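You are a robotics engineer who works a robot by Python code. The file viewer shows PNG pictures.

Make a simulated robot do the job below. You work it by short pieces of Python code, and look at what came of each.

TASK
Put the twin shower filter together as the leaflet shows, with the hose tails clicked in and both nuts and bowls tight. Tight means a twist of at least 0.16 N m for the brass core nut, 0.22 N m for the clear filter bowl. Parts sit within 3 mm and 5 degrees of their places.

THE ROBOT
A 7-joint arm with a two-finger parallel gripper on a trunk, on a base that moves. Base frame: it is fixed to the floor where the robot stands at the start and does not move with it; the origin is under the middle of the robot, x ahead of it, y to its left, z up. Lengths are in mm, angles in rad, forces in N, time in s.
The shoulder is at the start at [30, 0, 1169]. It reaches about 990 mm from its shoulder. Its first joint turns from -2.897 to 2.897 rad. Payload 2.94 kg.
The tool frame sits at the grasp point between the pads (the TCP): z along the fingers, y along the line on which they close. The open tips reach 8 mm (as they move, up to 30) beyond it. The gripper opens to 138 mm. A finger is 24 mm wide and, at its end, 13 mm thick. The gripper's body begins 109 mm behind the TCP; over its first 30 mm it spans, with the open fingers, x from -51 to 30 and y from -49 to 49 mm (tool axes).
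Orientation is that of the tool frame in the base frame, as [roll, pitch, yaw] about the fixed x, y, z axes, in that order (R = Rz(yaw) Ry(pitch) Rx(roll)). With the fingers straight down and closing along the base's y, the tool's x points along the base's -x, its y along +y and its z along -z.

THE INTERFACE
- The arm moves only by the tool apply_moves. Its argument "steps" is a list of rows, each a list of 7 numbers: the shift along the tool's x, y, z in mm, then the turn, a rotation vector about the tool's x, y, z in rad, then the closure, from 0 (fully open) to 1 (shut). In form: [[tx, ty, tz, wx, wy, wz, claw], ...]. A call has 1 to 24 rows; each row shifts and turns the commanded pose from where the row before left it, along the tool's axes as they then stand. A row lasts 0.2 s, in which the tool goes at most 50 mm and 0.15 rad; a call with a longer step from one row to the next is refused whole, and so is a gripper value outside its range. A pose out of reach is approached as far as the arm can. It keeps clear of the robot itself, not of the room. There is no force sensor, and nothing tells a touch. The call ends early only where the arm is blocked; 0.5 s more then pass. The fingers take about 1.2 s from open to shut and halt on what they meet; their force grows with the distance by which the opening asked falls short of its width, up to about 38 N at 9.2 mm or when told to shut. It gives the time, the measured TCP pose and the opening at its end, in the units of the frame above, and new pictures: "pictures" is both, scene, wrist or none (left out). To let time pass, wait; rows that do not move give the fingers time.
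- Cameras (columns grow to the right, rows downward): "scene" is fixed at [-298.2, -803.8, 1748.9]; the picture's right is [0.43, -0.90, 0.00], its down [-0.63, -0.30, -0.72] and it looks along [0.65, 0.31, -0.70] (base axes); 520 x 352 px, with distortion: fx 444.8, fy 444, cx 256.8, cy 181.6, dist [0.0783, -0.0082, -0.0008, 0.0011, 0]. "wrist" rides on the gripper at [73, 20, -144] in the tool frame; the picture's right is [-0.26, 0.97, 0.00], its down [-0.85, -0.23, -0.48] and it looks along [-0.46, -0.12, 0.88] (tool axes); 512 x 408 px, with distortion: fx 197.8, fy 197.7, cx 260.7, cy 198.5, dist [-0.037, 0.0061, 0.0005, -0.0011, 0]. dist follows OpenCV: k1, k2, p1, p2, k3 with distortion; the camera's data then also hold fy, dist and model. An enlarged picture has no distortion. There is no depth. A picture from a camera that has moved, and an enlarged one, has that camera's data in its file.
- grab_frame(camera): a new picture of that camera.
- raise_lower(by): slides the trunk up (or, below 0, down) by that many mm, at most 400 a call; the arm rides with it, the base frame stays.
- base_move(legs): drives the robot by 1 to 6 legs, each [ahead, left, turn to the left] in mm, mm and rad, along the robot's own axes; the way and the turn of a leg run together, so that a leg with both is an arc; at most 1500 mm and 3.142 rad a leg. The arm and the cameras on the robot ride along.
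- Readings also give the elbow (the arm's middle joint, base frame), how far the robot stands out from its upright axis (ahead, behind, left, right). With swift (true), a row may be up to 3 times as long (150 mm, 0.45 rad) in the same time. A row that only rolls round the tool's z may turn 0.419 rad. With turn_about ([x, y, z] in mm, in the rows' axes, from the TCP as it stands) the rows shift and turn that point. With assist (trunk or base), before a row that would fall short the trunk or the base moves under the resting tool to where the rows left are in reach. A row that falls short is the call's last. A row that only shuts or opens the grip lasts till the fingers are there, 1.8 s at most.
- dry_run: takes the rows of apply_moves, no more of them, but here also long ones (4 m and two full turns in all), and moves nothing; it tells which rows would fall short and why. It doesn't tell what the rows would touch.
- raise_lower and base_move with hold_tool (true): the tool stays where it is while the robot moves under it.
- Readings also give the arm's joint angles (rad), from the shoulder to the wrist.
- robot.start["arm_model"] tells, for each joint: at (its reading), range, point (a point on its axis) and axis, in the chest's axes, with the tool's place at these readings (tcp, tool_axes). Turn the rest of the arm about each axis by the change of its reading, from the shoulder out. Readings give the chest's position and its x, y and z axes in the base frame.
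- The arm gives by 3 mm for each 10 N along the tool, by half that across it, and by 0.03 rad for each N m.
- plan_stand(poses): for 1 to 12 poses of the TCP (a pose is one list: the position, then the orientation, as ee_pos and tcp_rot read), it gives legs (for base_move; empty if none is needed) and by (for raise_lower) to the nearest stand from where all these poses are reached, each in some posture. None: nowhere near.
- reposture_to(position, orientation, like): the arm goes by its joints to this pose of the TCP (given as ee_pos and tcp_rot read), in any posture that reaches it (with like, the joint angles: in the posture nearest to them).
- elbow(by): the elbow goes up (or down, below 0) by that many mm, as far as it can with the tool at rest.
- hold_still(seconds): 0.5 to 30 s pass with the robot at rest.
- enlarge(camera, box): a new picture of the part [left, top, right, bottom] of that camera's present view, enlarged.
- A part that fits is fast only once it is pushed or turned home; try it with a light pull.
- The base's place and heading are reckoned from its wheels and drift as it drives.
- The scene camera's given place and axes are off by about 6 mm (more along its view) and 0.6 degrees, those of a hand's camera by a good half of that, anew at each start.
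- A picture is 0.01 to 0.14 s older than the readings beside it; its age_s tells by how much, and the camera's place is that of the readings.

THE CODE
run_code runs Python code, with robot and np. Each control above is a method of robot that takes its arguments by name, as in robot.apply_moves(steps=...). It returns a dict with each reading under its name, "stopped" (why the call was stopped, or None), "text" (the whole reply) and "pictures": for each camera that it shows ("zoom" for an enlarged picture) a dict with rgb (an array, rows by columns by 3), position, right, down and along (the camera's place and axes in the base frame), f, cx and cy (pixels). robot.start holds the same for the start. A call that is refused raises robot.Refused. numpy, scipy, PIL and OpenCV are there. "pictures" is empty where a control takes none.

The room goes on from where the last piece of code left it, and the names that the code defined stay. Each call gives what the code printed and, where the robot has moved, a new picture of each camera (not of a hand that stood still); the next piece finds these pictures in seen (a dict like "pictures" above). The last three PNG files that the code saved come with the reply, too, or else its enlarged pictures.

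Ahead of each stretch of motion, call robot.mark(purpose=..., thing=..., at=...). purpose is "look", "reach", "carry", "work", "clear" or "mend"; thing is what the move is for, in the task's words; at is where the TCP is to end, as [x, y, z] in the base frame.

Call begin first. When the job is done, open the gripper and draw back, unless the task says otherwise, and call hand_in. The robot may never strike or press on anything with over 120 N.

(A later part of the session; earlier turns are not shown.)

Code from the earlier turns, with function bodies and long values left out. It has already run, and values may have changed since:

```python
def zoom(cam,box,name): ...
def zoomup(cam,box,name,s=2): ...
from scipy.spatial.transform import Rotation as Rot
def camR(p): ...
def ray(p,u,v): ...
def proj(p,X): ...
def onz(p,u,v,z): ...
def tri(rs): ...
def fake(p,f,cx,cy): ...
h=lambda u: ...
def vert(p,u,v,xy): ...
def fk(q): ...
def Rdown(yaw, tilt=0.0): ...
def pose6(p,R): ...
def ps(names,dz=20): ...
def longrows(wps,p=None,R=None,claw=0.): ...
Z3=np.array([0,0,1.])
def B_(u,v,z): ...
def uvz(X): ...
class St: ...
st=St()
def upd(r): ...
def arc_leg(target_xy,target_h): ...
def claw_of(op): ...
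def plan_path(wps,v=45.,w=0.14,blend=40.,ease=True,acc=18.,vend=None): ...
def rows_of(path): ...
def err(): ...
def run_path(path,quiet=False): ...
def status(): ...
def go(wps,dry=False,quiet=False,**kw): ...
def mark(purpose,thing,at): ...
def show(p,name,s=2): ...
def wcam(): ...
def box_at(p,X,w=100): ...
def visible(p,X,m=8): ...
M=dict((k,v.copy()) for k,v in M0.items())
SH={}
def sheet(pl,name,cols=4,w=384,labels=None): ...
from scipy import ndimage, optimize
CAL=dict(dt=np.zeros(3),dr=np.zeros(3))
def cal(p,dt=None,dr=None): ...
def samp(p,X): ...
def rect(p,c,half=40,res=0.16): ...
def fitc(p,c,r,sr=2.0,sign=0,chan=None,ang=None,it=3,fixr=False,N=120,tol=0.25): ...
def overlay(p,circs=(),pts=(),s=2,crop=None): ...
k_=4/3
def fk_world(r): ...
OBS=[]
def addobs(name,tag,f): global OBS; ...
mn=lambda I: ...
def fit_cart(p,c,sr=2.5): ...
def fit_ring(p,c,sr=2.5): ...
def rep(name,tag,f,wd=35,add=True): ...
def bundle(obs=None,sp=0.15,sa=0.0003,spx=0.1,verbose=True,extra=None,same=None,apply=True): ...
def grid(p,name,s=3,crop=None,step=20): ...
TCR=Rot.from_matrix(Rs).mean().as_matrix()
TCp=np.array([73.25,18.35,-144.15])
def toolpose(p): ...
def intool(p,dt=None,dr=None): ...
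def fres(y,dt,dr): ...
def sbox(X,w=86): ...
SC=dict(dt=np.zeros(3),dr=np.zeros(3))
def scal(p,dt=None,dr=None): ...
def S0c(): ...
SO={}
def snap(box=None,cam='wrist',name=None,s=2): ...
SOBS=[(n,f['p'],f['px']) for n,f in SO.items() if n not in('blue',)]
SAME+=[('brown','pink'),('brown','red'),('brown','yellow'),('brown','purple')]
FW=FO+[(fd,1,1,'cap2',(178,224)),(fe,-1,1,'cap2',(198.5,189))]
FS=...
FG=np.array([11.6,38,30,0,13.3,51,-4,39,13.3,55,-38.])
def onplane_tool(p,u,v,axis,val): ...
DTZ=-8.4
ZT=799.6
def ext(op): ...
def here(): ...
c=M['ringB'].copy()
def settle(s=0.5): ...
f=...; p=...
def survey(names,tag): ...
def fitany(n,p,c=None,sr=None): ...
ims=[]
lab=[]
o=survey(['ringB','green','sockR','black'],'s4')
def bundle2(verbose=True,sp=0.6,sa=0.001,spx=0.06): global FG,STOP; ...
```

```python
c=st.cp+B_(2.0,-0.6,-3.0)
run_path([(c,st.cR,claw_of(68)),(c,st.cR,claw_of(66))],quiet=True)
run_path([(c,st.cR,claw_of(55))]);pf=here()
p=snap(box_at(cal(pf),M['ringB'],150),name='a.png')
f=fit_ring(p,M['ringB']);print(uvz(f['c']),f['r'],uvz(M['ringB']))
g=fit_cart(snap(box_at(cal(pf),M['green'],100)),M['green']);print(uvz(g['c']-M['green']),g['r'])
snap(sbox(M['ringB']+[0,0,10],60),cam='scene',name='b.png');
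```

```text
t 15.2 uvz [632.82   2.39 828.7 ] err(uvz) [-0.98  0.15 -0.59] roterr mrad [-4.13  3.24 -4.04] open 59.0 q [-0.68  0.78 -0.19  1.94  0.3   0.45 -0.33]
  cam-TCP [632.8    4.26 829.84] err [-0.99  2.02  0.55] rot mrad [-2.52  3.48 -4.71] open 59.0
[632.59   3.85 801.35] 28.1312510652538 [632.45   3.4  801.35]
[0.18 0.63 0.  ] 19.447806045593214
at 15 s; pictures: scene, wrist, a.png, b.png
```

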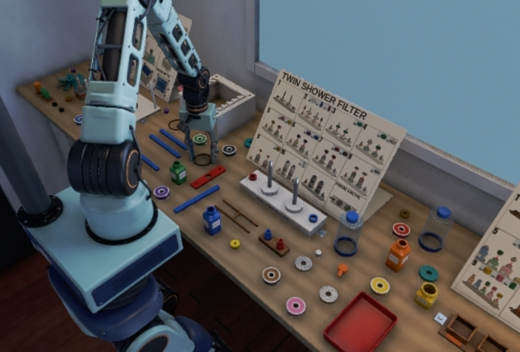

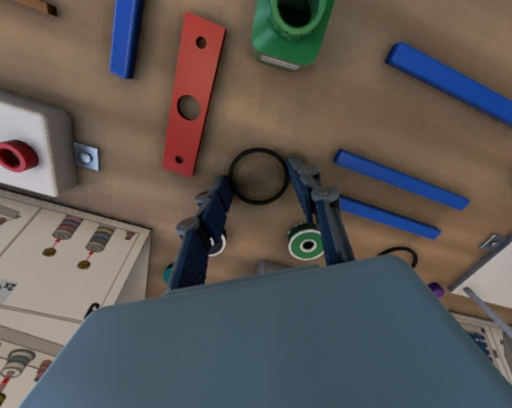

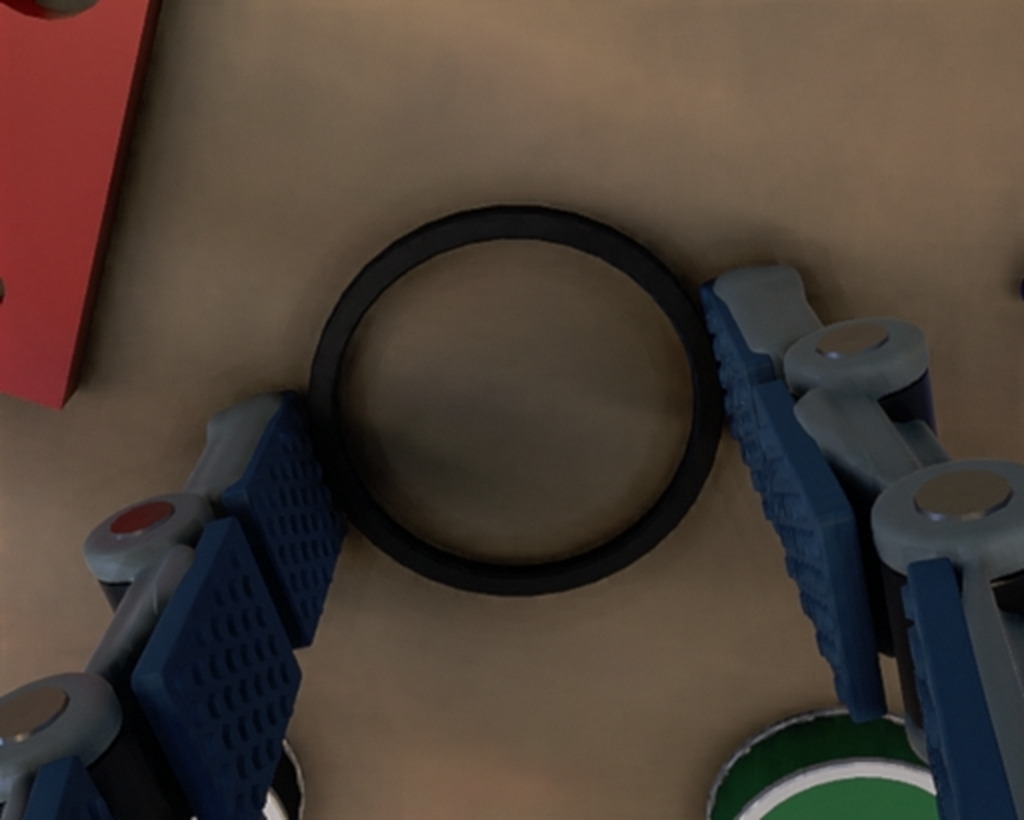

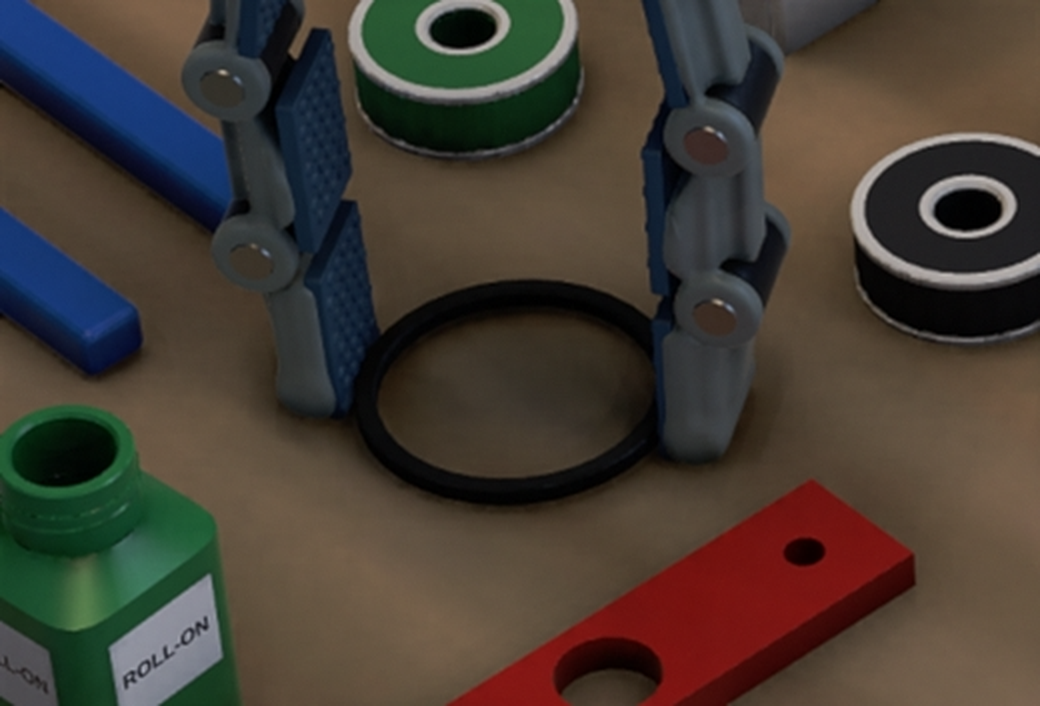

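```python
def truecam(p,tag):
    q=cal(p); e=STOP[tag]; Rc=Rot.from_rotvec(e[3:]).as_matrix()@camR(q); q=dict(q); q['right'],q['down'],q['along']=Rc.T; q['position']=q['position']+e[:3]; return q
def lathe(views,xy,rs,zs,N=90,sig=1.0):
    a=np.linspace(0,2*np.pi,N,endpoint=False);D=np.c_[np.cos(a),np.sin(a),0*a]; tot=np.zeros((len(zs),len(rs)))
    for q in views:
        im=q['rgb'].astype(float); gx=ndimage.gaussian_filter(im,(sig,sig,0),order=(0,1,0)); gy=ndimage.gaussian_filter(im,(sig,sig,0),order=(1,0,0))
        X=np.array([xy[0],xy[1],0])+rs[None,:,None,None]*D[None,None]+zs[:,None,None,None]*Z3
        T=np.c_[-np.sin(a),np.cos(a),0*a]
        uv=proj(q,X.reshape(-1,3)); uv2=proj(q,(X+T*0.1).reshape(-1,3)); t=uv2-uv; t/=np.linalg.norm(t,axis=1)[:,None]
        g=0
        for c in range(3):
            s=lambda I:ndimage.map_coordinates(I[...,c],[uv[:,1],uv[:,0]],order=1)
            g=g+(s(gx)*t[:,1]-s(gy)*t[:,0])**2
        tot+=np.sqrt(np.minimum(np.sqrt(g),10)).reshape(len(zs),len(rs),N).mean(2)
    return tot/len(views)
def peaks(tot,rs,zs,n=10):
    mx=ndimage.maximum_filter(tot,7); ii=np.argwhere((tot==mx)); v=tot[ii[:,0],ii[:,1]]
    return [(round(float(rs[j]),2),round(float(zs[i]),2),round(float(tot[i,j]),2)) for i,j in ii[np.argsort(-v)[:n]]]
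vw=[truecam(SH['s1']['rodRbase'],'s1'),truecam(SH['s2']['rodRbase'],'s2')]
rs=np.arange(20,28,0.1);zs=np.arange(818,848,0.2);print('boss',peaks(lathe(vw,M['tipR'],rs,zs),rs,zs,5))
rs=np.arange(2,8,0.1);zs=np.arange(915,942,0.2);print('rod top',peaks(lathe(vw,M['tipR'],rs,zs),rs,zs,8))
zs=np.arange(830,848,0.2);print('rod foot',peaks(lathe(vw,M['tipR'],rs,zs),rs,zs,3))
vw2=[truecam(SH[t]['sockR'],t) for t in('s1','s2','s3','s4')]
rs=np.arange(5,14,0.1);zs=np.arange(818,842,0.2);print('sock',peaks(lathe(vw2,M['sockR'],rs,zs),rs,zs,8))
vw3=[truecam(SH[t]['tailB'],t) for t in('s1','s2')]+[scal(SO['tailB']['p'])]
rs=np.arange(3,14,0.1);zs=np.arange(800,845,0.2);print('tail',peaks(lathe(vw3,M['tailB'],rs,zs),rs,zs,8))
vw4=[truecam(SH[t]['green'],t) for t in('s2','s3','s4')]
rs=np.arange(4,25,0.1);zs=np.arange(796,819,0.2);print('green',peaks(lathe(vw4,M['green'],rs,zs),rs,zs,10))
p=snap(sbox(M['tipR']-[0,0,10],45),cam='scene');p2=snap(sbox(M['tipR']-[0,0,100],60),cam='scene')
sheet([p,p2],'a.png',cols=2,w=780)
```

```text
boss [(25.0, 840.2, 2.81), (25.9, 836.4, 2.19), (27.2, 833.8, 2.17), (27.5, 830.8, 2.13), (27.9, 831.4, 2.13)]
rod top [(3.2, 938.2, 3.16), (2.7, 938.4, 3.16), (2.8, 938.4, 3.16), (3.0, 938.8, 3.16), (3.0, 938.6, 3.16), (2.9, 938.8, 3.16), (3.2, 938.6, 3.16), (3.1, 938.6, 3.16)]
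rod foot [(6.4, 841.2, 2.54), (6.5, 844.4, 2.4), (2.2, 831.2, 2.16)]
sock [(7.2, 837.4, 3.16), (8.2, 838.4, 3.16), (12.0, 838.0, 3.03), (12.2, 828.0, 2.54), (11.9, 826.6, 2.54), (9.8, 822.2, 2.23), (13.9, 832.6, 2.21), (13.9, 830.8, 2.21)]
tail [(4.0, 840.4, 3.16), (4.0, 841.4, 3.16), (3.9, 841.4, 3.16), (3.8, 841.4, 3.16), (3.7, 841.4, 3.16), (3.6, 841.4, 3.16), (4.3, 841.2, 3.16), (4.2, 841.2, 3.16)]
green [(6.4, 814.2, 3.16), (6.5, 814.2, 3.16), (6.8, 814.6, 3.16), (6.7, 814.6, 3.16), (6.7, 814.8, 3.16), (6.6, 814.8, 3.16), (22.0, 814.8, 3.16), (21.9, 814.8, 3.16), (6.4, 814.8, 3.16), (6.5, 814.8, 3.16)]
at 15 s; pictures: a.png
```

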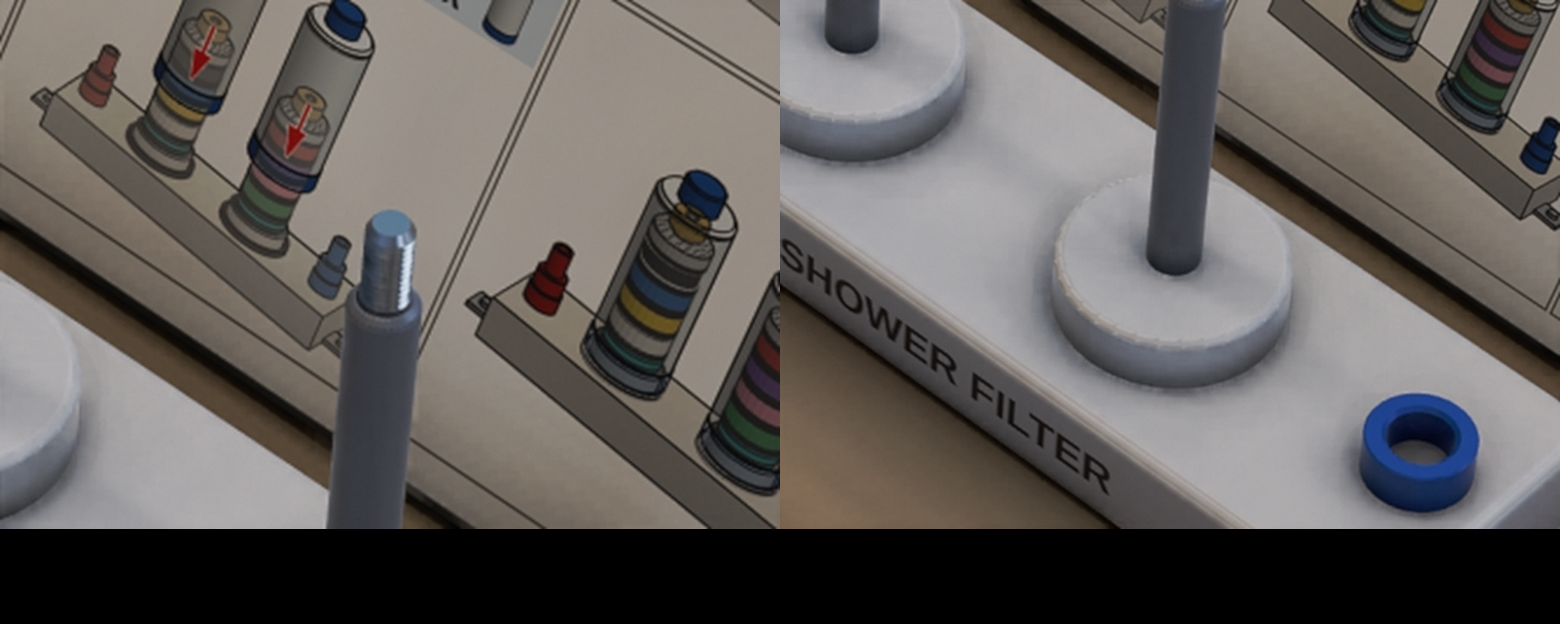

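```python
def lathe(views,xy,rs,zs,N=90,sig=1.0,cap=40):
    a=np.linspace(0,2*np.pi,N,endpoint=False);D=np.c_[np.cos(a),np.sin(a),0*a]; tot=np.zeros((len(zs),len(rs)))
    for q in views:
        im=q['rgb'].astype(float); gx=ndimage.gaussian_filter(im,(sig,sig,0),order=(0,1,0)); gy=ndimage.gaussian_filter(im,(sig,sig,0),order=(1,0,0))
        X=np.array([xy[0],xy[1],0])+rs[None,:,None,None]*D[None,None]+zs[:,None,None,None]*Z3
        T=np.c_[-np.sin(a),np.cos(a),0*a]
        uv=proj(q,X.reshape(-1,3)); uv2=proj(q,(X+T*0.1).reshape(-1,3)); t=uv2-uv; t/=np.linalg.norm(t,axis=1)[:,None]
        g=0
        for c in range(3):
            s=lambda I:ndimage.map_coordinates(I[...,c],[uv[:,1],uv[:,0]],order=1)
            g=g+(s(gx)*t[:,1]-s(gy)*t[:,0])**2
        tot+=np.sqrt(np.minimum(np.sqrt(g),cap)).reshape(len(zs),len(rs),N).mean(2)
    return tot/len(views)
def by_radius(f,r):
    o=cal(f['p'])['position']; return o+(f['c']-o)*r/f['r']
def tolocal(p,X): return p['tR'].T@(X-p['tp'])
p=snap(box_at(cal(snap()),M['ringB'],150));f=fit_ring(p,M['ringB'])
held=tolocal(p,by_radius(f,27.9));print('ring in tool',held)
ZB=827.0;ZBOSS=841.0
def tcp_for(X,R,held): return np.array(X)-R@held
R1=Rdown(0.0);rod=M['tipL']
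end=tcp_for([rod[0],rod[1],ZBOSS+2.3+5],R1,held)
mark('carry','O-ring',end-[0,0,20])
a=st.cp.copy()
go([(a+[0,0,70],st.cR,st.claw),(end+B_(-10,90,125),Rdown(0.15),st.claw),(end+[0,0,125],R1,st.claw),(end,R1,st.claw)],blend=[35,50,22])
pf=here()
p=snap(box_at(cal(pf),[rod[0],rod[1],ZBOSS+4],110),name='a.png')
f=fit_ring(p,pf['tp']+pf['tR']@held);print('ring in tool',tolocal(p,by_radius(f,27.9)),f['n'])
snap(sbox([rod[0],rod[1],ZBOSS+10],60),cam='scene',name='b.png');
```

```text
ring in tool [ 0.9  -0.05 26.95]
t 18.5 uvz [ 664.39 -257.65  875.7 ] err(uvz) [-1.1  -0.19  0.45] roterr mrad [ 0.6  -5.    1.77] open 59.0 q [-0.23  0.65 -0.37  2.05  0.46  0.52 -0.48]
  cam-TCP [ 665.6  -257.06  874.93] err [ 0.11  0.39 -0.32] rot mrad [-0.07 -2.45  2.92] open 59.0
ring in tool [ 0.96 -0.04 26.58] 0.775
at 18 s; pictures: scene, wrist, a.png, b.png
```

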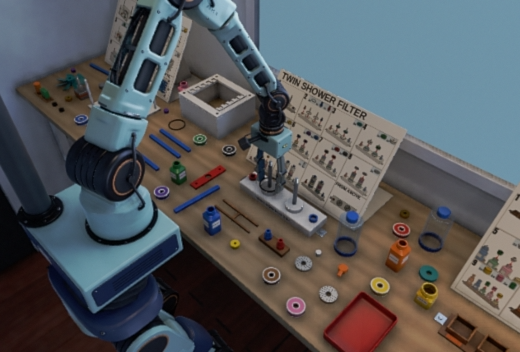

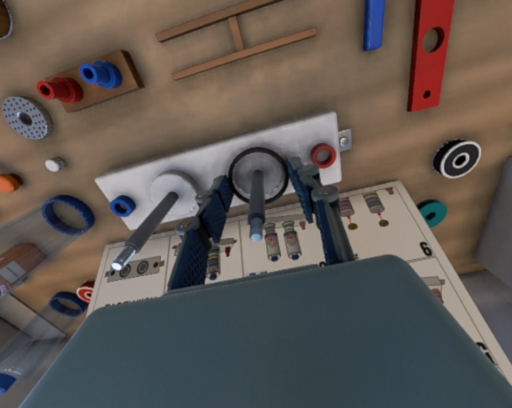

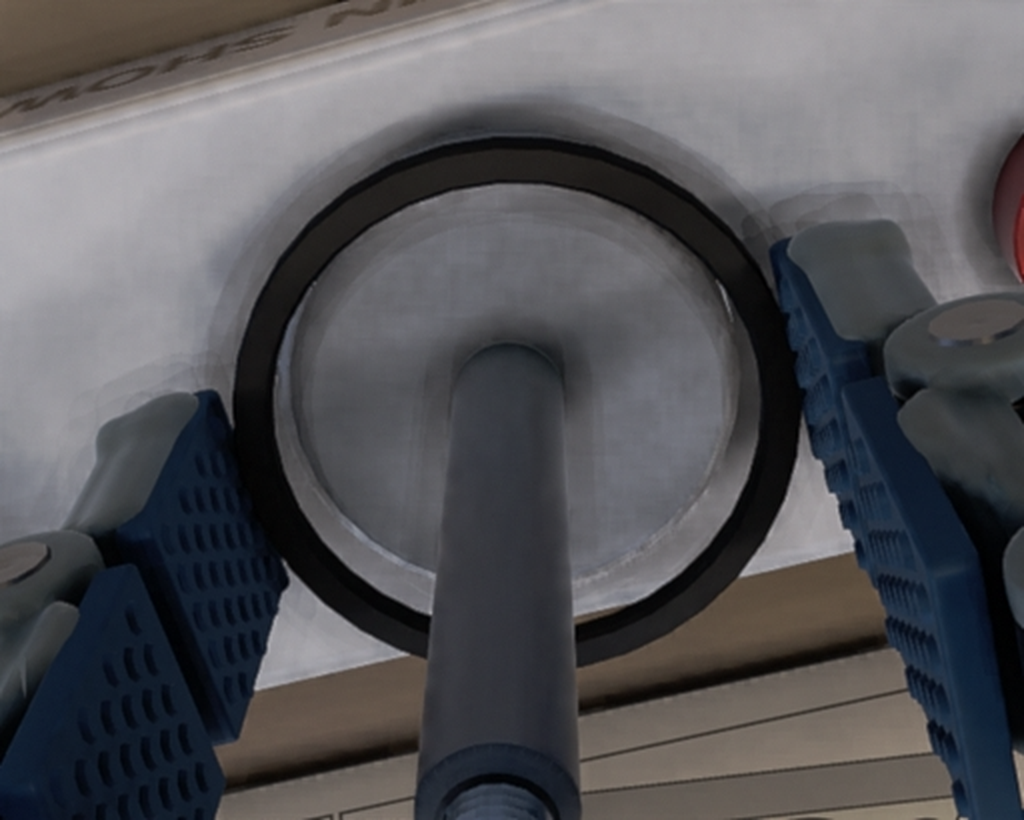

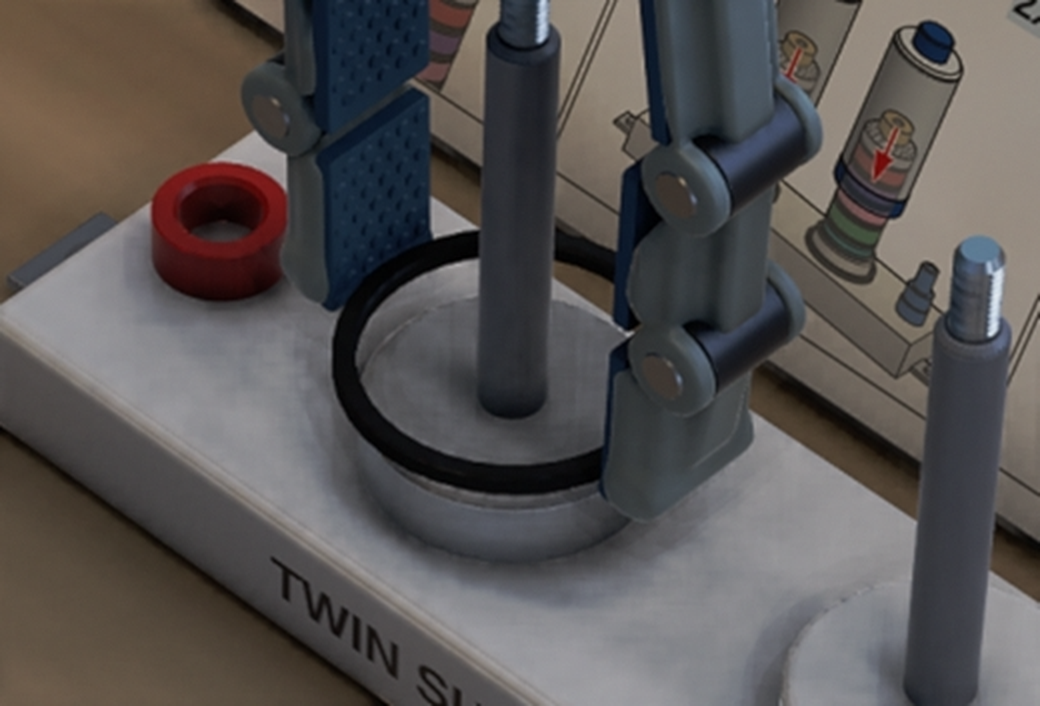

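```python
ims=[];lab=[]
def survey(names,tag):
    full=snap(); out={'full':full,'r':st.r,'cp':st.cp.copy(),'cR':st.cR.copy()}; fc_=cal(full)
    for n in names:
        if visible(fc_,M[n]):
            d=np.dot(M[n]-fc_['position'],fc_['along']); sz=(110 if ('ring' in n or 'bowl' in n) else 25 if 'tip' in n else 50 if ('sock' in n or 'tail' in n) else 90)
            out[n]=snap(box_at(fc_,M[n],int(np.clip(200*sz/d,86,260))))
    SH[tag]=out
    return out
o=survey(['tipL','tipR','sockR','sockB','tailB','tailR','black','mesh1','tealL','bowl1'],'s5')
for n in ['tipL','tipR','sockR','sockB','tailB','tailR','black']: f=fitany(n,o[n]);rep(n,'s5',f,wd=max(10,f['r']*1.6))
sheet(ims,'a.png',cols=4,w=400,labels=lab)
x=bundle2()
```

```text
tipL s5 [ 663.7  -257.73  938.28] r 2.96 n 0.93 rms 0.04 
tipR s5 [ 663.62 -351.22  938.28] r 2.98 n 1.00 rms 0.03 
sockR s5 [ 663.75 -190.    838.35] r 11.90 n 0.70 rms 0.03 
sockB s5 [ 663.64 -419.23  838.36] r 11.90 n 0.74 rms 0.06 
tailB s5 [ 542.03 -367.61  841.25] r 3.99 n 0.94 rms 0.06 
tailR s5 [ 542.02 -411.57  841.25] r 3.99 n 0.86 rms 0.05 
black s5 [715.92 -30.56 815.56] r 19.34 n 1.00 rms 0.04 
cost 20.769696753194495 dt [-0.13  2.76 -8.4 ] +- [0.33 0.17 0.01] dr mrad [-2.53 -3.6  -1.22] +- [0.81 0.89 1.19]
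scene [-1.71 -7.97 -5.14] [-3.7  -0.61 -5.98]
fing [ 11.84  38.72  27.15  -4.96  13.73  52.12  -9.97  40.15  13.86  53.12 -50.25] [0.13 0.18 0.54 0.64 0.34 0.15 0.39 0.23 0.34 0.15 0.33]
  black [716.97 -29.43 815.27] [('s1', 0.01, 19.35), ('s5', 0.0, 19.42)] [[0.1, 0.1]]
  brown [ 462.86 -454.34  815.27] [('s1', 0.01, 19.47), ('s2', 0.02, 19.55)] [[0.1, -0.2]]
  green [685.29  79.5  815.27] [('s2', 0.01, 19.33), ('s3', 0.01, 19.35), ('s4', 0.01, 19.37)] [[-0.0, 0.0]]
  pink [ 441.71 -552.01  815.27] [('s1', 0.0, 19.49)] [[0.0, 0.0]]
  purple [447.56 -29.48 815.27] [] [[-0.0, 0.0]]
  red [ 814.61 -602.07  815.27] [('s1', 0.02, 19.36)] [[-0.2, 0.2]]
  ringB [632.44   3.44 800.97] [('s1', 0.08, 27.86), ('s2', 0.03, 27.88), ('s3', 0.08, 27.9), ('s4', 0.08, 27.93)] [[0.0, 0.1]]
  sockB [ 664.31 -420.22  838.02] [('s1', 0.13, 11.73), ('s2', 0.07, 11.76), ('s5', 0.13, 11.96)] [[0.3, 0.0]]
  sockR [ 664.54 -189.47  838.03] [('s1', 0.08, 11.75), ('s2', 0.11, 11.73), ('s3', 0.0, 11.71), ('s4', 0.01, 11.67), ('s5', 0.08, 11.95)] [[0.2, -0.6]]
  tailB [ 542.   -367.85  841.  ] [('s1', 0.0, 4.17), ('s2', 0.03, 4.04), ('s5', 0.03, 4.01)] [[-0.0, -0.0]]
  tailR [ 541.98 -412.02  841.01] [('s1', 0.01, 4.16), ('s2', 0.01, 4.05), ('s5', 0.01, 4.01)] [[-0.2, 0.3]]
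  tipL [ 664.47 -257.65  938.18] [('s1', 0.02, 2.95), ('s5', 0.02, 2.98)] [[-0.1, -0.1]]
  tipR [ 664.34 -351.94  938.19] [('s1', 0.01, 2.98), ('s2', 0.03, 3.02), ('s5', 0.05, 3.0)] [[-0.0, 0.0]]
  yellow [ 624.95 -658.95  815.27] [] [[0.0, -0.0]]
 stop s1 [-0.42  0.01 -0.54] [-0.46  0.82  1.2 ] true TCP [ 590.4  -369.86 1041.25] cam TCP [ 590.89 -369.87 1041.82]
 stop s2 [-0.11 -0.49  0.37] [ 0.12  0.18 -0.65] true TCP [ 612.16 -164.74 1005.92] cam TCP [ 612.3  -164.22 1005.56]
 stop s3 [ 0.66  0.32 -0.06] [0.26 0.12 0.11] true TCP [629.05  -0.22 876.45] cam TCP [628.41  -0.59 876.51]
 stop s4 [-0.22 -0.15 -0.32] [-0.    0.18  0.12] true TCP [630.32   4.02 831.79] cam TCP [630.56   4.17 832.12]
 stop s5 [0.16 0.33 0.59] [-0.4  -0.94 -0.42] true TCP [ 665.89 -256.82  875.59] cam TCP [ 665.6  -257.06  874.93]
at 18 s; pictures: a.png
```

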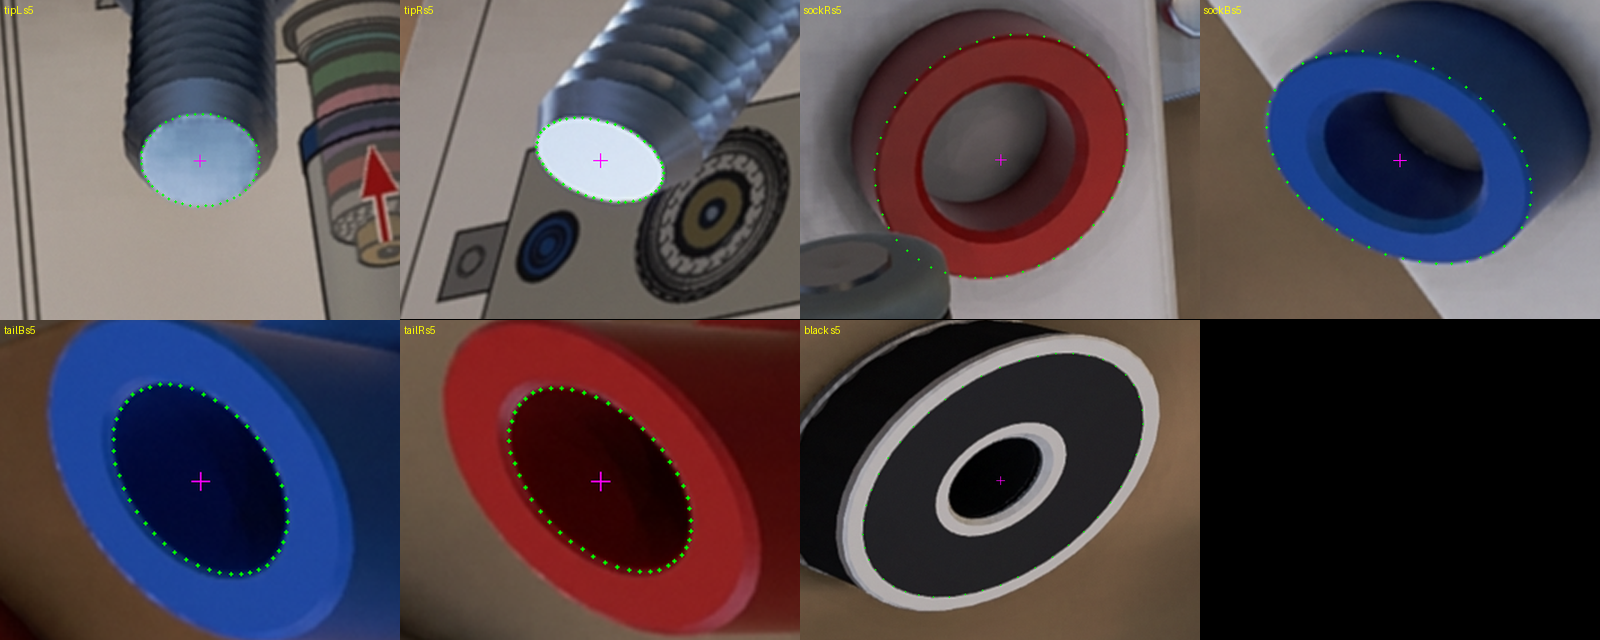

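```python
def fitany(n,p,c=None,sr=None):
    c=M[n] if c is None else c
    if 'ring' in n: return fit_ring(p,c,sr or 2.5)
    if 'sock' in n:
        f=fitc(p,c,11.8,sr=sr or 2.0); return fitc(p,f['c'],8.25,sr=0.5,sign=1,chan=lambda I:I.max(2),tol=0.12,it=1)
    if 'tail' in n: return fitc(p,c,4.0,sr=sr or 1.8,sign=1)
    if 'tip' in n: return fitc(p,c,3.0,sr=sr or 1.5)
    return fit_cart(p,c,sr or 2.0)
ims=[];lab=[]
for n in('sockR','sockB'):
    for t in [o[1] for o in OBS if o[0]==n]:
        rep(n,t,fitany(n,SH[t][n]),wd=15)
    f=fitany(n,SO[n]['p']);SOBS=[o for o in SOBS if o[0]!=n]+[(n,f['p'],f['px'])];print(f['r'],f['n'])
sheet(ims,'c.png',cols=4,w=400,labels=lab)
x=bundle2(verbose=False);print({n:uvz(M[n]) for n in('sockR','sockB','tipL','tipR')},CAL)
vw2=[truecam(SH[t]['sockR'],t) for t in('s1','s2','s3','s4','s5')]
rs=np.arange(5,14,0.1);zs=np.arange(818,842,0.1);print('sock',peaks(lathe(vw2,M['sockR'],rs,zs),rs,zs,8))
vw3=[truecam(SH[t]['tailB'],t) for t in('s2','s5')]+[scal(SO['tailB']['p'])]
rs=np.arange(3,14,0.1);zs=np.arange(800,845,0.1);print('tail',peaks(lathe(vw3,M['tailB'],rs,zs),rs,zs,8))
vw4=[truecam(SH[t]['green'],t) for t in('s2','s3','s4')]
rs=np.arange(4,25,0.1);zs=np.arange(796,819,0.1);print('green',peaks(lathe(vw4,M['green'],rs,zs),rs,zs,10))
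def truetool(tag):
    pf=SH[tag]['full'];e=STOP[tag];a=TCp+CAL['dt'];Rr=Rot.from_rotvec(e[3:]).as_matrix()@pf['tR']
    return pf['tp']+e[:3]+pf['tR']@a-Rr@a,Rr
tp,tR=truetool('s5');held=np.array([0.96,-0.04,26.7]);rc=tp+tR@held;print('ring',uvz(rc),'rod',uvz(M['tipL']))
d=M['tipL']-rc;d[2]=ZB+2.25+1.0-rc[2];print(uvz(d))
a=st.cp.copy();c=a+d
run_path([(a+[d[0],d[1],-2],st.cR,st.claw),(a+[d[0],d[1],-6],st.cR,st.claw),(a+[d[0],d[1],-11],st.cR,st.claw),(a+[d[0],d[1],-16],st.cR,st.claw),(c,st.cR,st.claw)])
pf=here()
p=snap(box_at(cal(pf),[rod[0],rod[1],ZB+4],110),name='a.png')
f=fit_ring(p,pf['tp']+pf['tR']@held);print('ring in tool',tolocal(p,by_radius(f,27.9)),f['n'])
snap(sbox([rod[0],rod[1],ZBOSS],60),cam='scene',name='b.png');
```

```text
sockR s1 [ 665.74 -189.17  838.03] r 8.23 n 0.96 rms 0.04 
sockR s2 [ 664.61 -188.87  838.03] r 8.20 n 0.97 rms 0.03 
sockR s3 [ 664.   -190.    838.03] r 8.22 n 0.87 rms 0.03 
sockR s4 [ 665.03 -189.81  838.03] r 8.25 n 0.87 rms 0.03 
sockR s5 [ 664.04 -189.8   838.03] r 8.22 n 1.00 rms 0.03 
8.137130201384384 0.175
sockB s1 [ 665.24 -420.4   838.02] r 8.19 n 0.82 rms 0.05 
sockB s2 [ 664.59 -419.66  838.02] r 8.13 n 0.69 rms 0.06 
sockB s5 [ 663.88 -420.02  838.02] r 8.16 n 0.72 rms 0.05 
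8.003044608774813 0.25
{'sockR': array([ 664.38, -189.39,  838.47]), 'sockB': array([ 664.22, -419.99,  838.47]), 'tipL': array([ 664.54, -257.57,  937.94]), 'tipR': array([ 664.4 , -352.  ,  937.95])} {'dt': array([ 0.  ,  2.81, -8.4 ]), 'dr': array([-0., -0., -0.])}
sock [(12.0, 838.1, 5.0), (11.7, 838.5, 4.93), (8.2, 838.5, 4.61), (7.2, 837.5, 4.22), (12.0, 827.8, 3.61), (13.9, 833.0, 2.89), (13.1, 835.0, 2.77), (10.0, 822.0, 2.69)]
tail [(4.0, 840.6, 5.96), (7.0, 840.5, 5.03), (5.4, 842.9, 3.93), (10.9, 823.2, 3.88), (5.6, 838.3, 3.53), (11.1, 813.7, 2.92), (7.2, 836.2, 2.69), (7.2, 824.1, 2.51)]
green [(6.6, 813.9, 6.32), (6.7, 813.9, 6.32), (6.4, 814.0, 6.32), (6.5, 814.0, 6.32), (6.7, 814.0, 6.32), (6.6, 814.0, 6.32), (6.5, 814.1, 6.32), (6.5, 813.9, 6.32), (6.6, 813.7, 6.32), (6.4, 813.8, 6.32)]
ring [ 665.09 -256.79  848.75] rod [ 664.54 -257.57  937.94]
[ -0.55  -0.79 -18.5 ]
t 19.8 uvz [ 665.46 -257.37  857.2 ] err(uvz) [0.52 0.87 0.45] roterr mrad [ 2.6  -5.    1.78] open 59.0 q [-0.2   0.69 -0.34  2.05  0.48  0.48 -0.5 ]
  cam-TCP [ 665.9  -256.89  858.66] err [0.96 1.35 1.91] rot mrad [ 1.48 -1.88  1.68] open 59.0
ring in tool [ 1.68  0.25 22.75] 0.5166666666666667
at 20 s; pictures: scene, wrist, c.png, a.png, b.png
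```

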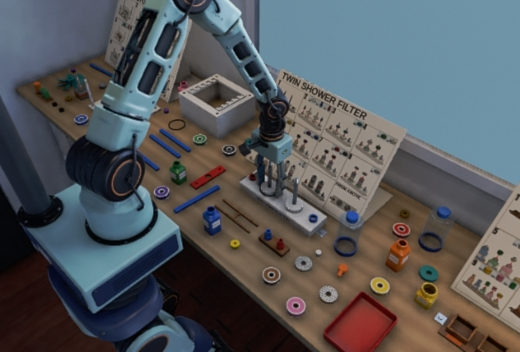

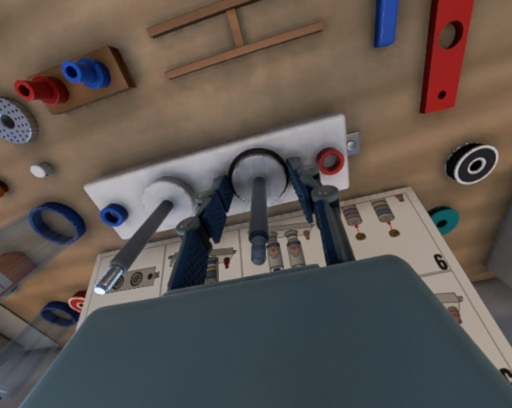

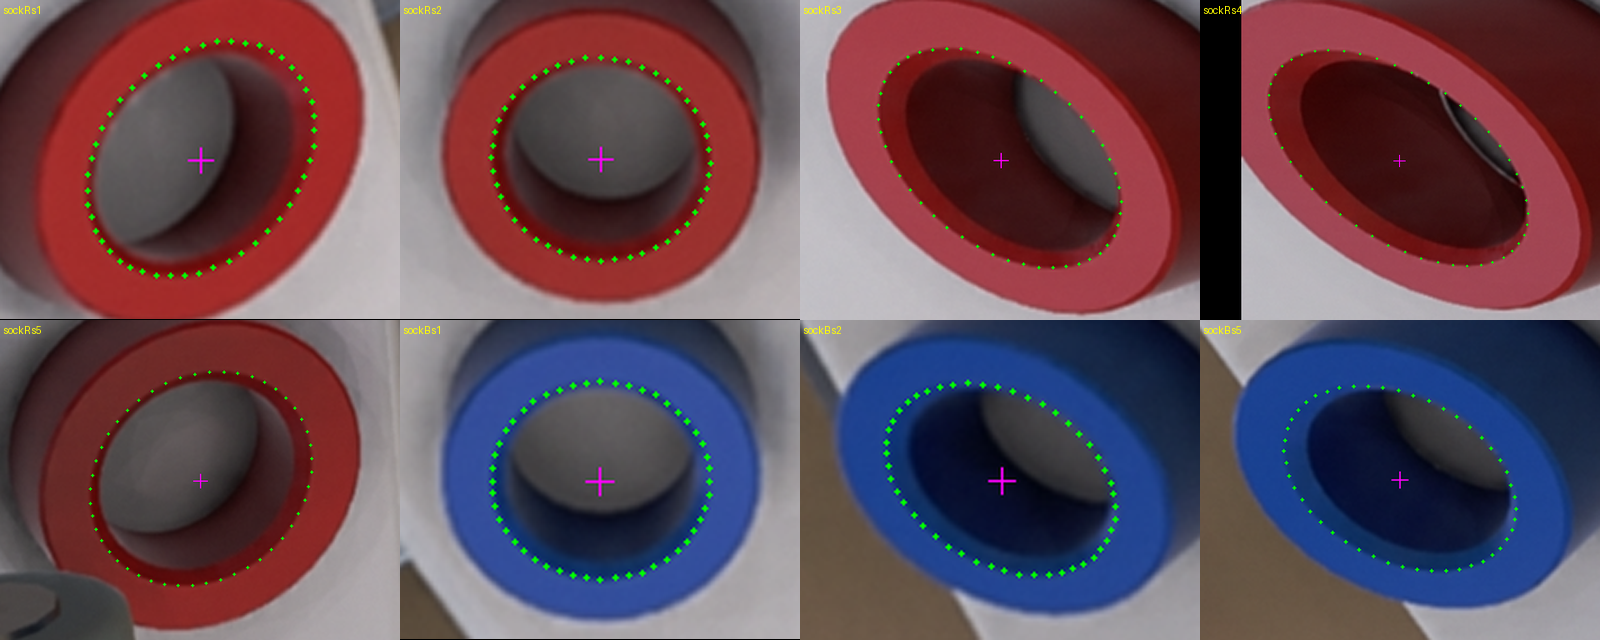

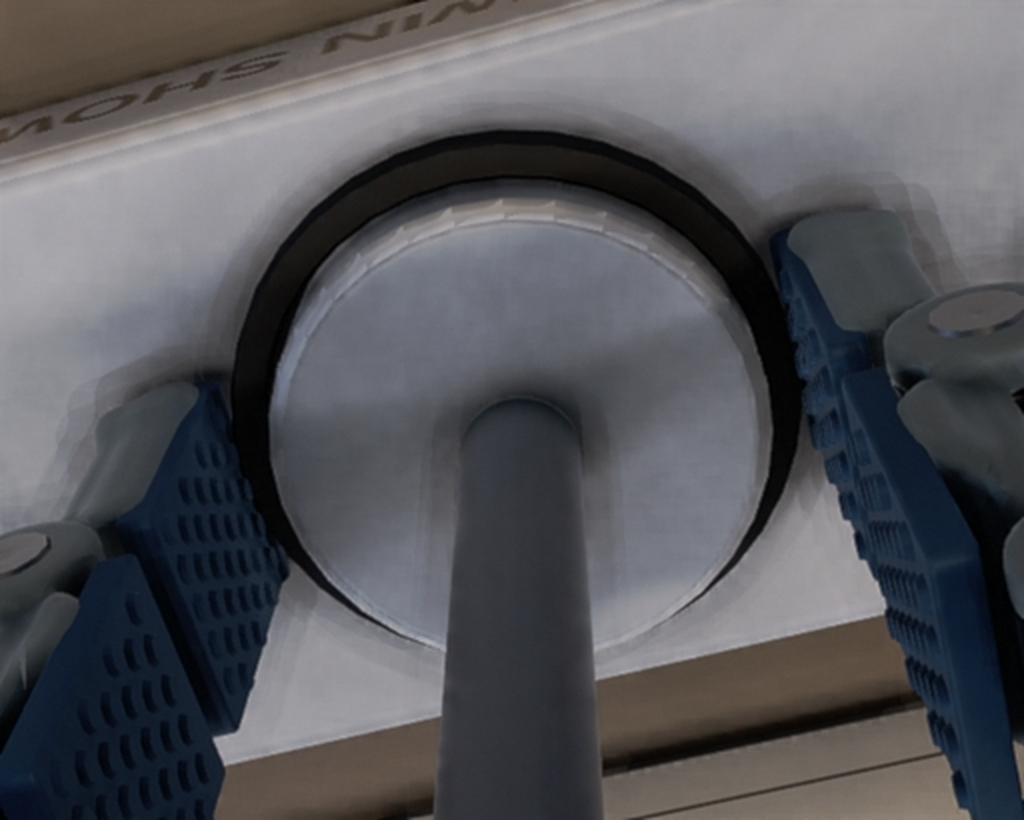

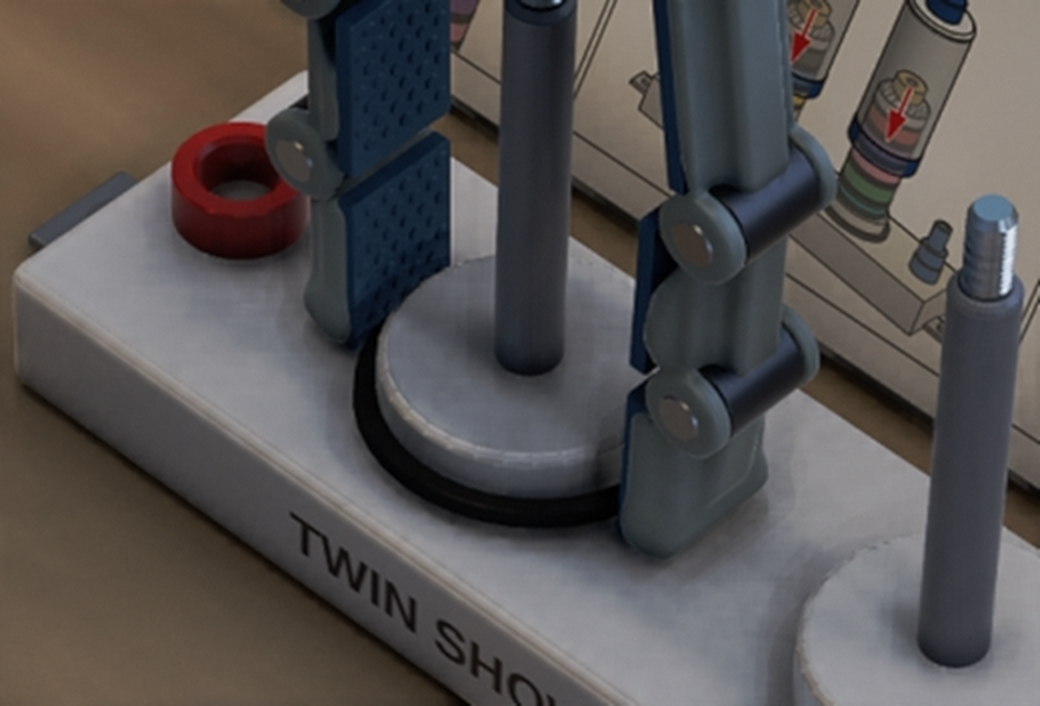

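```python
def locate(tag,names,verbose=True,sp=0.6,sa=0.001,keep=True):
    o=survey(names,tag); fs=[]
    for n in names:
        if n in o:
            try: f=fitany(n,o[n])
            except Exception as ex: continue
            good=f['n']>(0.6 if ('sock' in n or 'ring' in n) else 0.75) and f['rms']<(0.2 if 'ring' in n else 0.08)
            if good:
                fs.append((n,f))
                if keep: addobs(n,tag,f)
    pc=cal(o['full'])
    def res(e):
        out=[e[:3]/sp,e[3:]/1000/sa]; Rr=Rot.from_rotvec(e[3:]/1000).as_matrix()
        for n,f in fs:
            d=Rr@ray(cal(f['p']),*f['px'])[1]; Y=M[n]-pc['position']-e[:3]; out.append((Y-d*(Y@d))/(0.25 if 'ring' in n else 0.08))
        return np.concatenate(out)
    s=optimize.least_squares(res,np.zeros(6),loss='soft_l1',f_scale=2.); STOP[tag]=s.x*[1,1,1,.001,.001,.001]
    tp,tR=truetool(tag); st.tp,st.tR=tp,tR; st.e=tp-st.cp; st.ea=Rot.from_matrix(tR@st.cR.T).as_rotvec()
    SERVO.append((tag,st.t,st.cp.copy(),st.cR.copy(),st.e.copy(),st.ea.copy(),st.q.copy()))
    if verbose: print(' ',tag,[n for n,f in fs],'cost %.1f'%s.cost,'corr',uvz(s.x[:3]),uvz(s.x[3:]),'| true TCP',uvz(tp),'servo err',uvz(st.e),'mrad',uvz(st.ea)*1000)
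    return o
SERVO=[]
o=locate('s6',['tipR','sockR','sockB','tailB','tailR','black'])
q=truecam(SH['s2']['ringA'],'s2');c=onz(q,157*k_,169*k_,M['ringB'][2]);f=fit_ring(q,c);print(uvz(f['c']),f['r'])
p=scal(snap(sbox(c),cam='scene'));f2=fit_ring(p,c);print(uvz(f2['c']),f2['r'])
M['ringA']=(f['c']+f2['c'])/2
ZT=798.9;ZB=827.8
a=st.cp.copy()
mark('clear','O-ring',a+[0,0,130])
run_path([(a-[0,0,0.8],st.cR,st.claw),(a-[0,0,0.8],st.cR,claw_of(71))],quiet=True)
c=M['ringA'].copy();c[2]=ZT+ext(60)+0.6+3;R2=Rdown(0.2)
mark('reach','O-ring',c)
go([(a+[0,0,135],st.cR,claw_of(71)),(c+B_(-25,-60,125),R2,claw_of(71)),(c+[0,0,50],R2,claw_of(71)),(c,R2,claw_of(71))],blend=[22,60,30])
o=locate('s7',['ringA','green','black'])
show(o['ringA'],'a.png');f=fit_ring(truecam(o['ringA'],'s7'),M['ringA']);print(uvz(f['c']),f['r'],'rel',uvz(f['c']-st.tp))
snap(sbox([rod[0],rod[1],ZBOSS],60),cam='scene',name='b.png');
```

```text
s6 ['tipR', 'sockR', 'sockB', 'tailB', 'tailR', 'black'] cost 6.7 corr [-0.49 -1.16 -1.36] [-0.26 -1.12  0.52] | true TCP [ 665.59 -258.05  857.39] servo err [0.65 0.19 0.63] mrad [ 1.22 -3.    2.2 ]
[689.81 208.06 800.98] 27.904600317215987
[690.18 209.   800.98] 27.329746512956355
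t 24.7 uvz [690.33 209.7  831.5 ] err(uvz) [ 0.33  1.17 -0.19] roterr mrad [ 0.78 -0.86  1.77] open 70.4 q [-0.93  1.11 -0.29  1.19  0.34  0.89  0.36]
  s7 ['green', 'black'] cost 1.2 corr [ 0.28  0.48 -0.65] [0.69 0.07 0.15] | true TCP [690.55 211.2  830.57] servo err [ 0.56  2.66 -1.12] mrad [1.55 1.69 3.71]
[689.5  208.64 800.98] 27.756751528737524 rel [ -1.06  -2.56 -29.59]
at 25 s; pictures: scene, wrist, a.png, b.png
```

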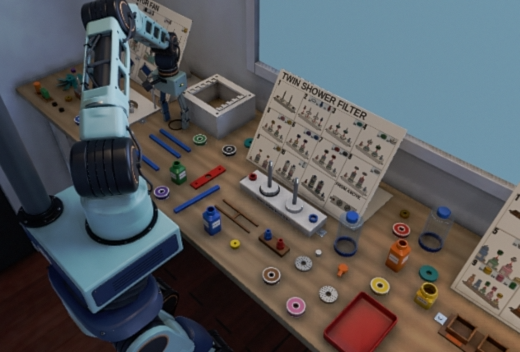

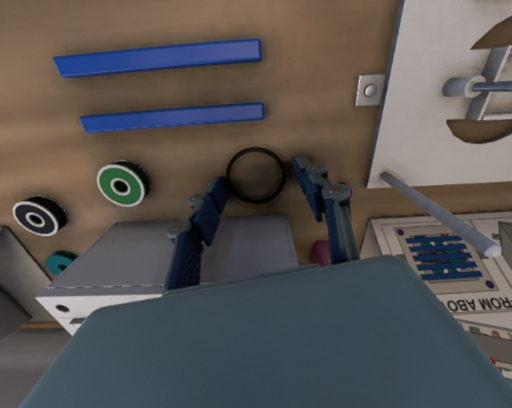

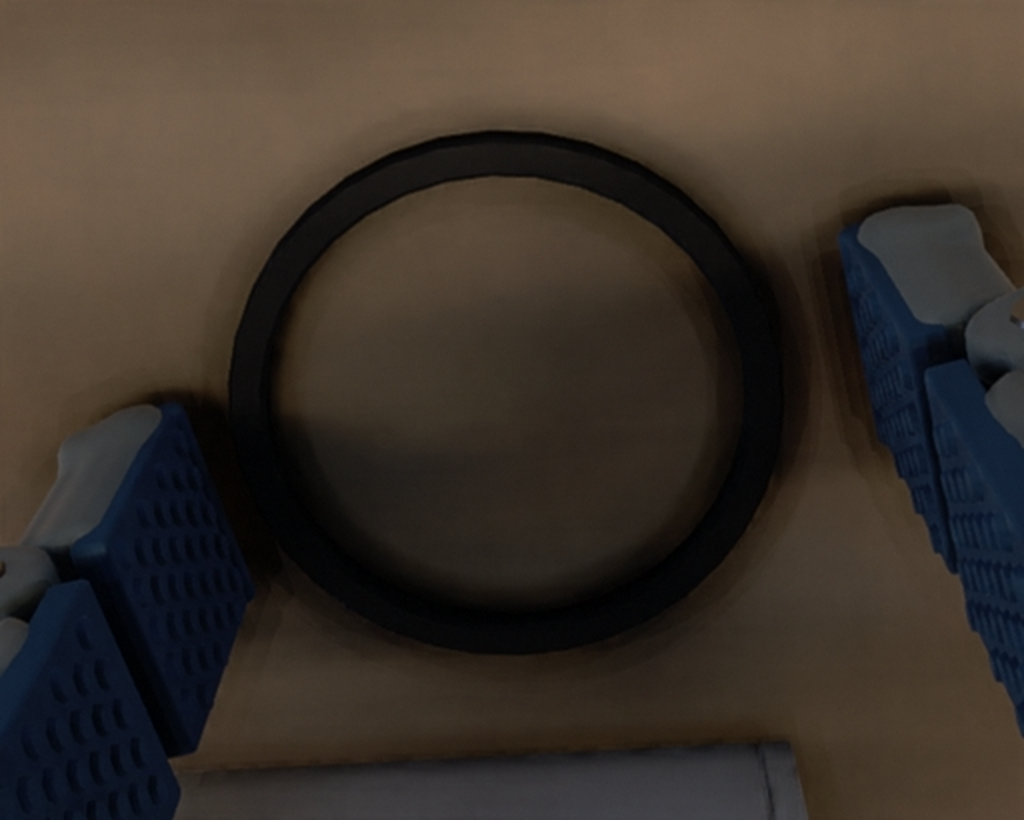

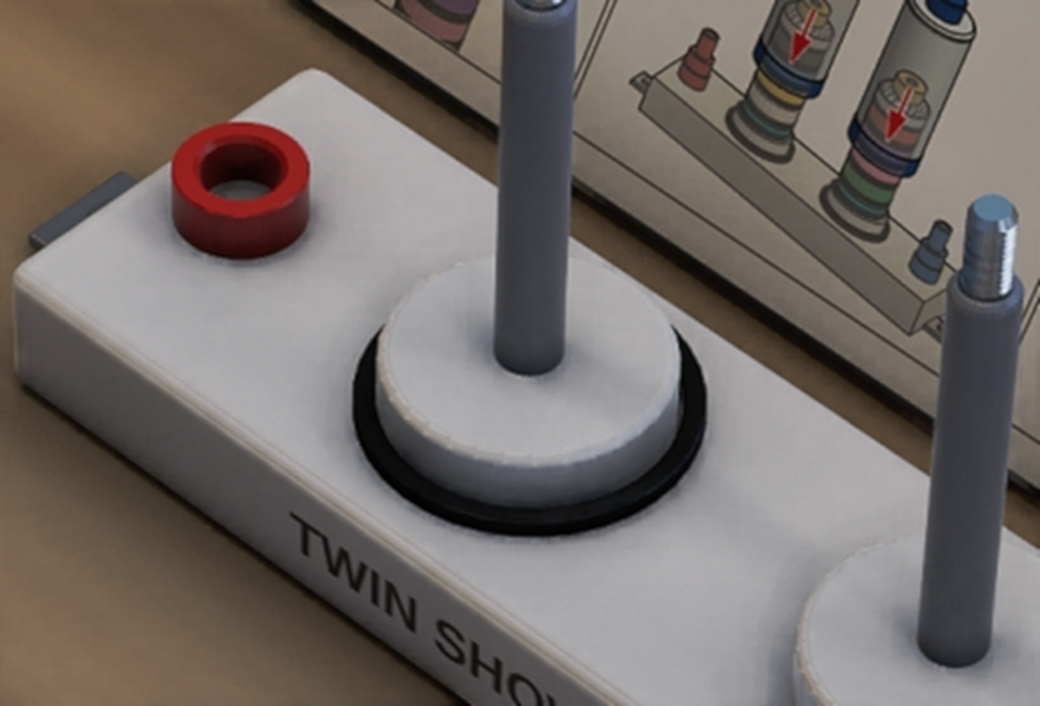

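```python
c=st.cp+B_(-1.0,-2.5,-1.9)
run_path([(c,st.cR,claw_of(68)),(c,st.cR,claw_of(66)),(c,st.cR,claw_of(55))])
pf=here();p=snap(box_at(cal(pf),M['ringA'],120));f=fit_ring(p,pf['tp']+pf['tR']@np.array([0,0,27.5]))
held=tolocal(p,by_radius(f,27.9));print('ring in tool',held,f['n'])
assert 57<st.open<61
held=np.array([0.5,0,27.0])
R1=Rdown(-0.35);rod=M['tipR']
end=tcp_for([rod[0],rod[1],ZBOSS+2.3+5],R1,held)+B_(-0.4,-0.4,0)
mark('carry','O-ring',end-[0,0,20])
a=st.cp.copy()
go([(a+[0,0,80],st.cR,st.claw),(B_(660,-120,1000),Rdown(-0.1),st.claw),(end+[0,0,125],R1,st.claw),(end,R1,st.claw)],blend=[40,100,22])
o=locate('s8',['tipL','tipR','sockR','sockB','tailB','tailR','brown','pink','yellow'])
p=snap(box_at(cal(o['full']),[rod[0],rod[1],ZBOSS+4],110),name='a.png')
f=fit_ring(p,p['tp']+p['tR']@held);held=tolocal(p,by_radius(f,27.9));print('ring in tool',held,f['n'])
rc=st.tp+st.tR@held;print('ring',uvz(rc),'rod',uvz(rod))
snap(sbox([rod[0],rod[1],ZBOSS+10],60),cam='scene',name='b.png');
```

```text
t 25.8 uvz [690.27 206.29 830.5 ] err(uvz) [1.27 0.26 0.71] roterr mrad [-4.47 -6.02  4.76] open 59.6 q [-0.93  1.1  -0.3   1.21  0.34  0.87  0.37]
  cam-TCP [690.84 207.23 829.2 ] err [ 1.84  1.2  -0.58] rot mrad [-2.36 -5.86  1.31] open 59.6
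ring in tool [ 0.3   0.12 27.74] 0.5583333333333333
t 30.2 uvz [ 666.48 -353.16  877.  ] err(uvz) [ 2.02 -0.59  1.7 ] roterr mrad [-4.91  2.86  0.78] open 59.6 q [-0.09  0.7  -0.47  1.98  0.55  0.58 -0.41]
  s8 ['tipL', 'tipR', 'sockR', 'tailB', 'tailR', 'brown', 'yellow'] cost 5.6 corr [-0.13 -0.41  0.25] [-0.17 -0.81  1.56] | true TCP [ 667.45 -353.41  876.09] servo err [ 2.99 -0.84  0.79] mrad [-4.67  1.73  1.69]
ring in tool [ 0.36  0.03 27.58] 0.8
ring [ 667.08 -353.39  848.51] rod [ 664.4  -352.    937.95]
at 30 s; pictures: scene, wrist, a.png, b.png
```

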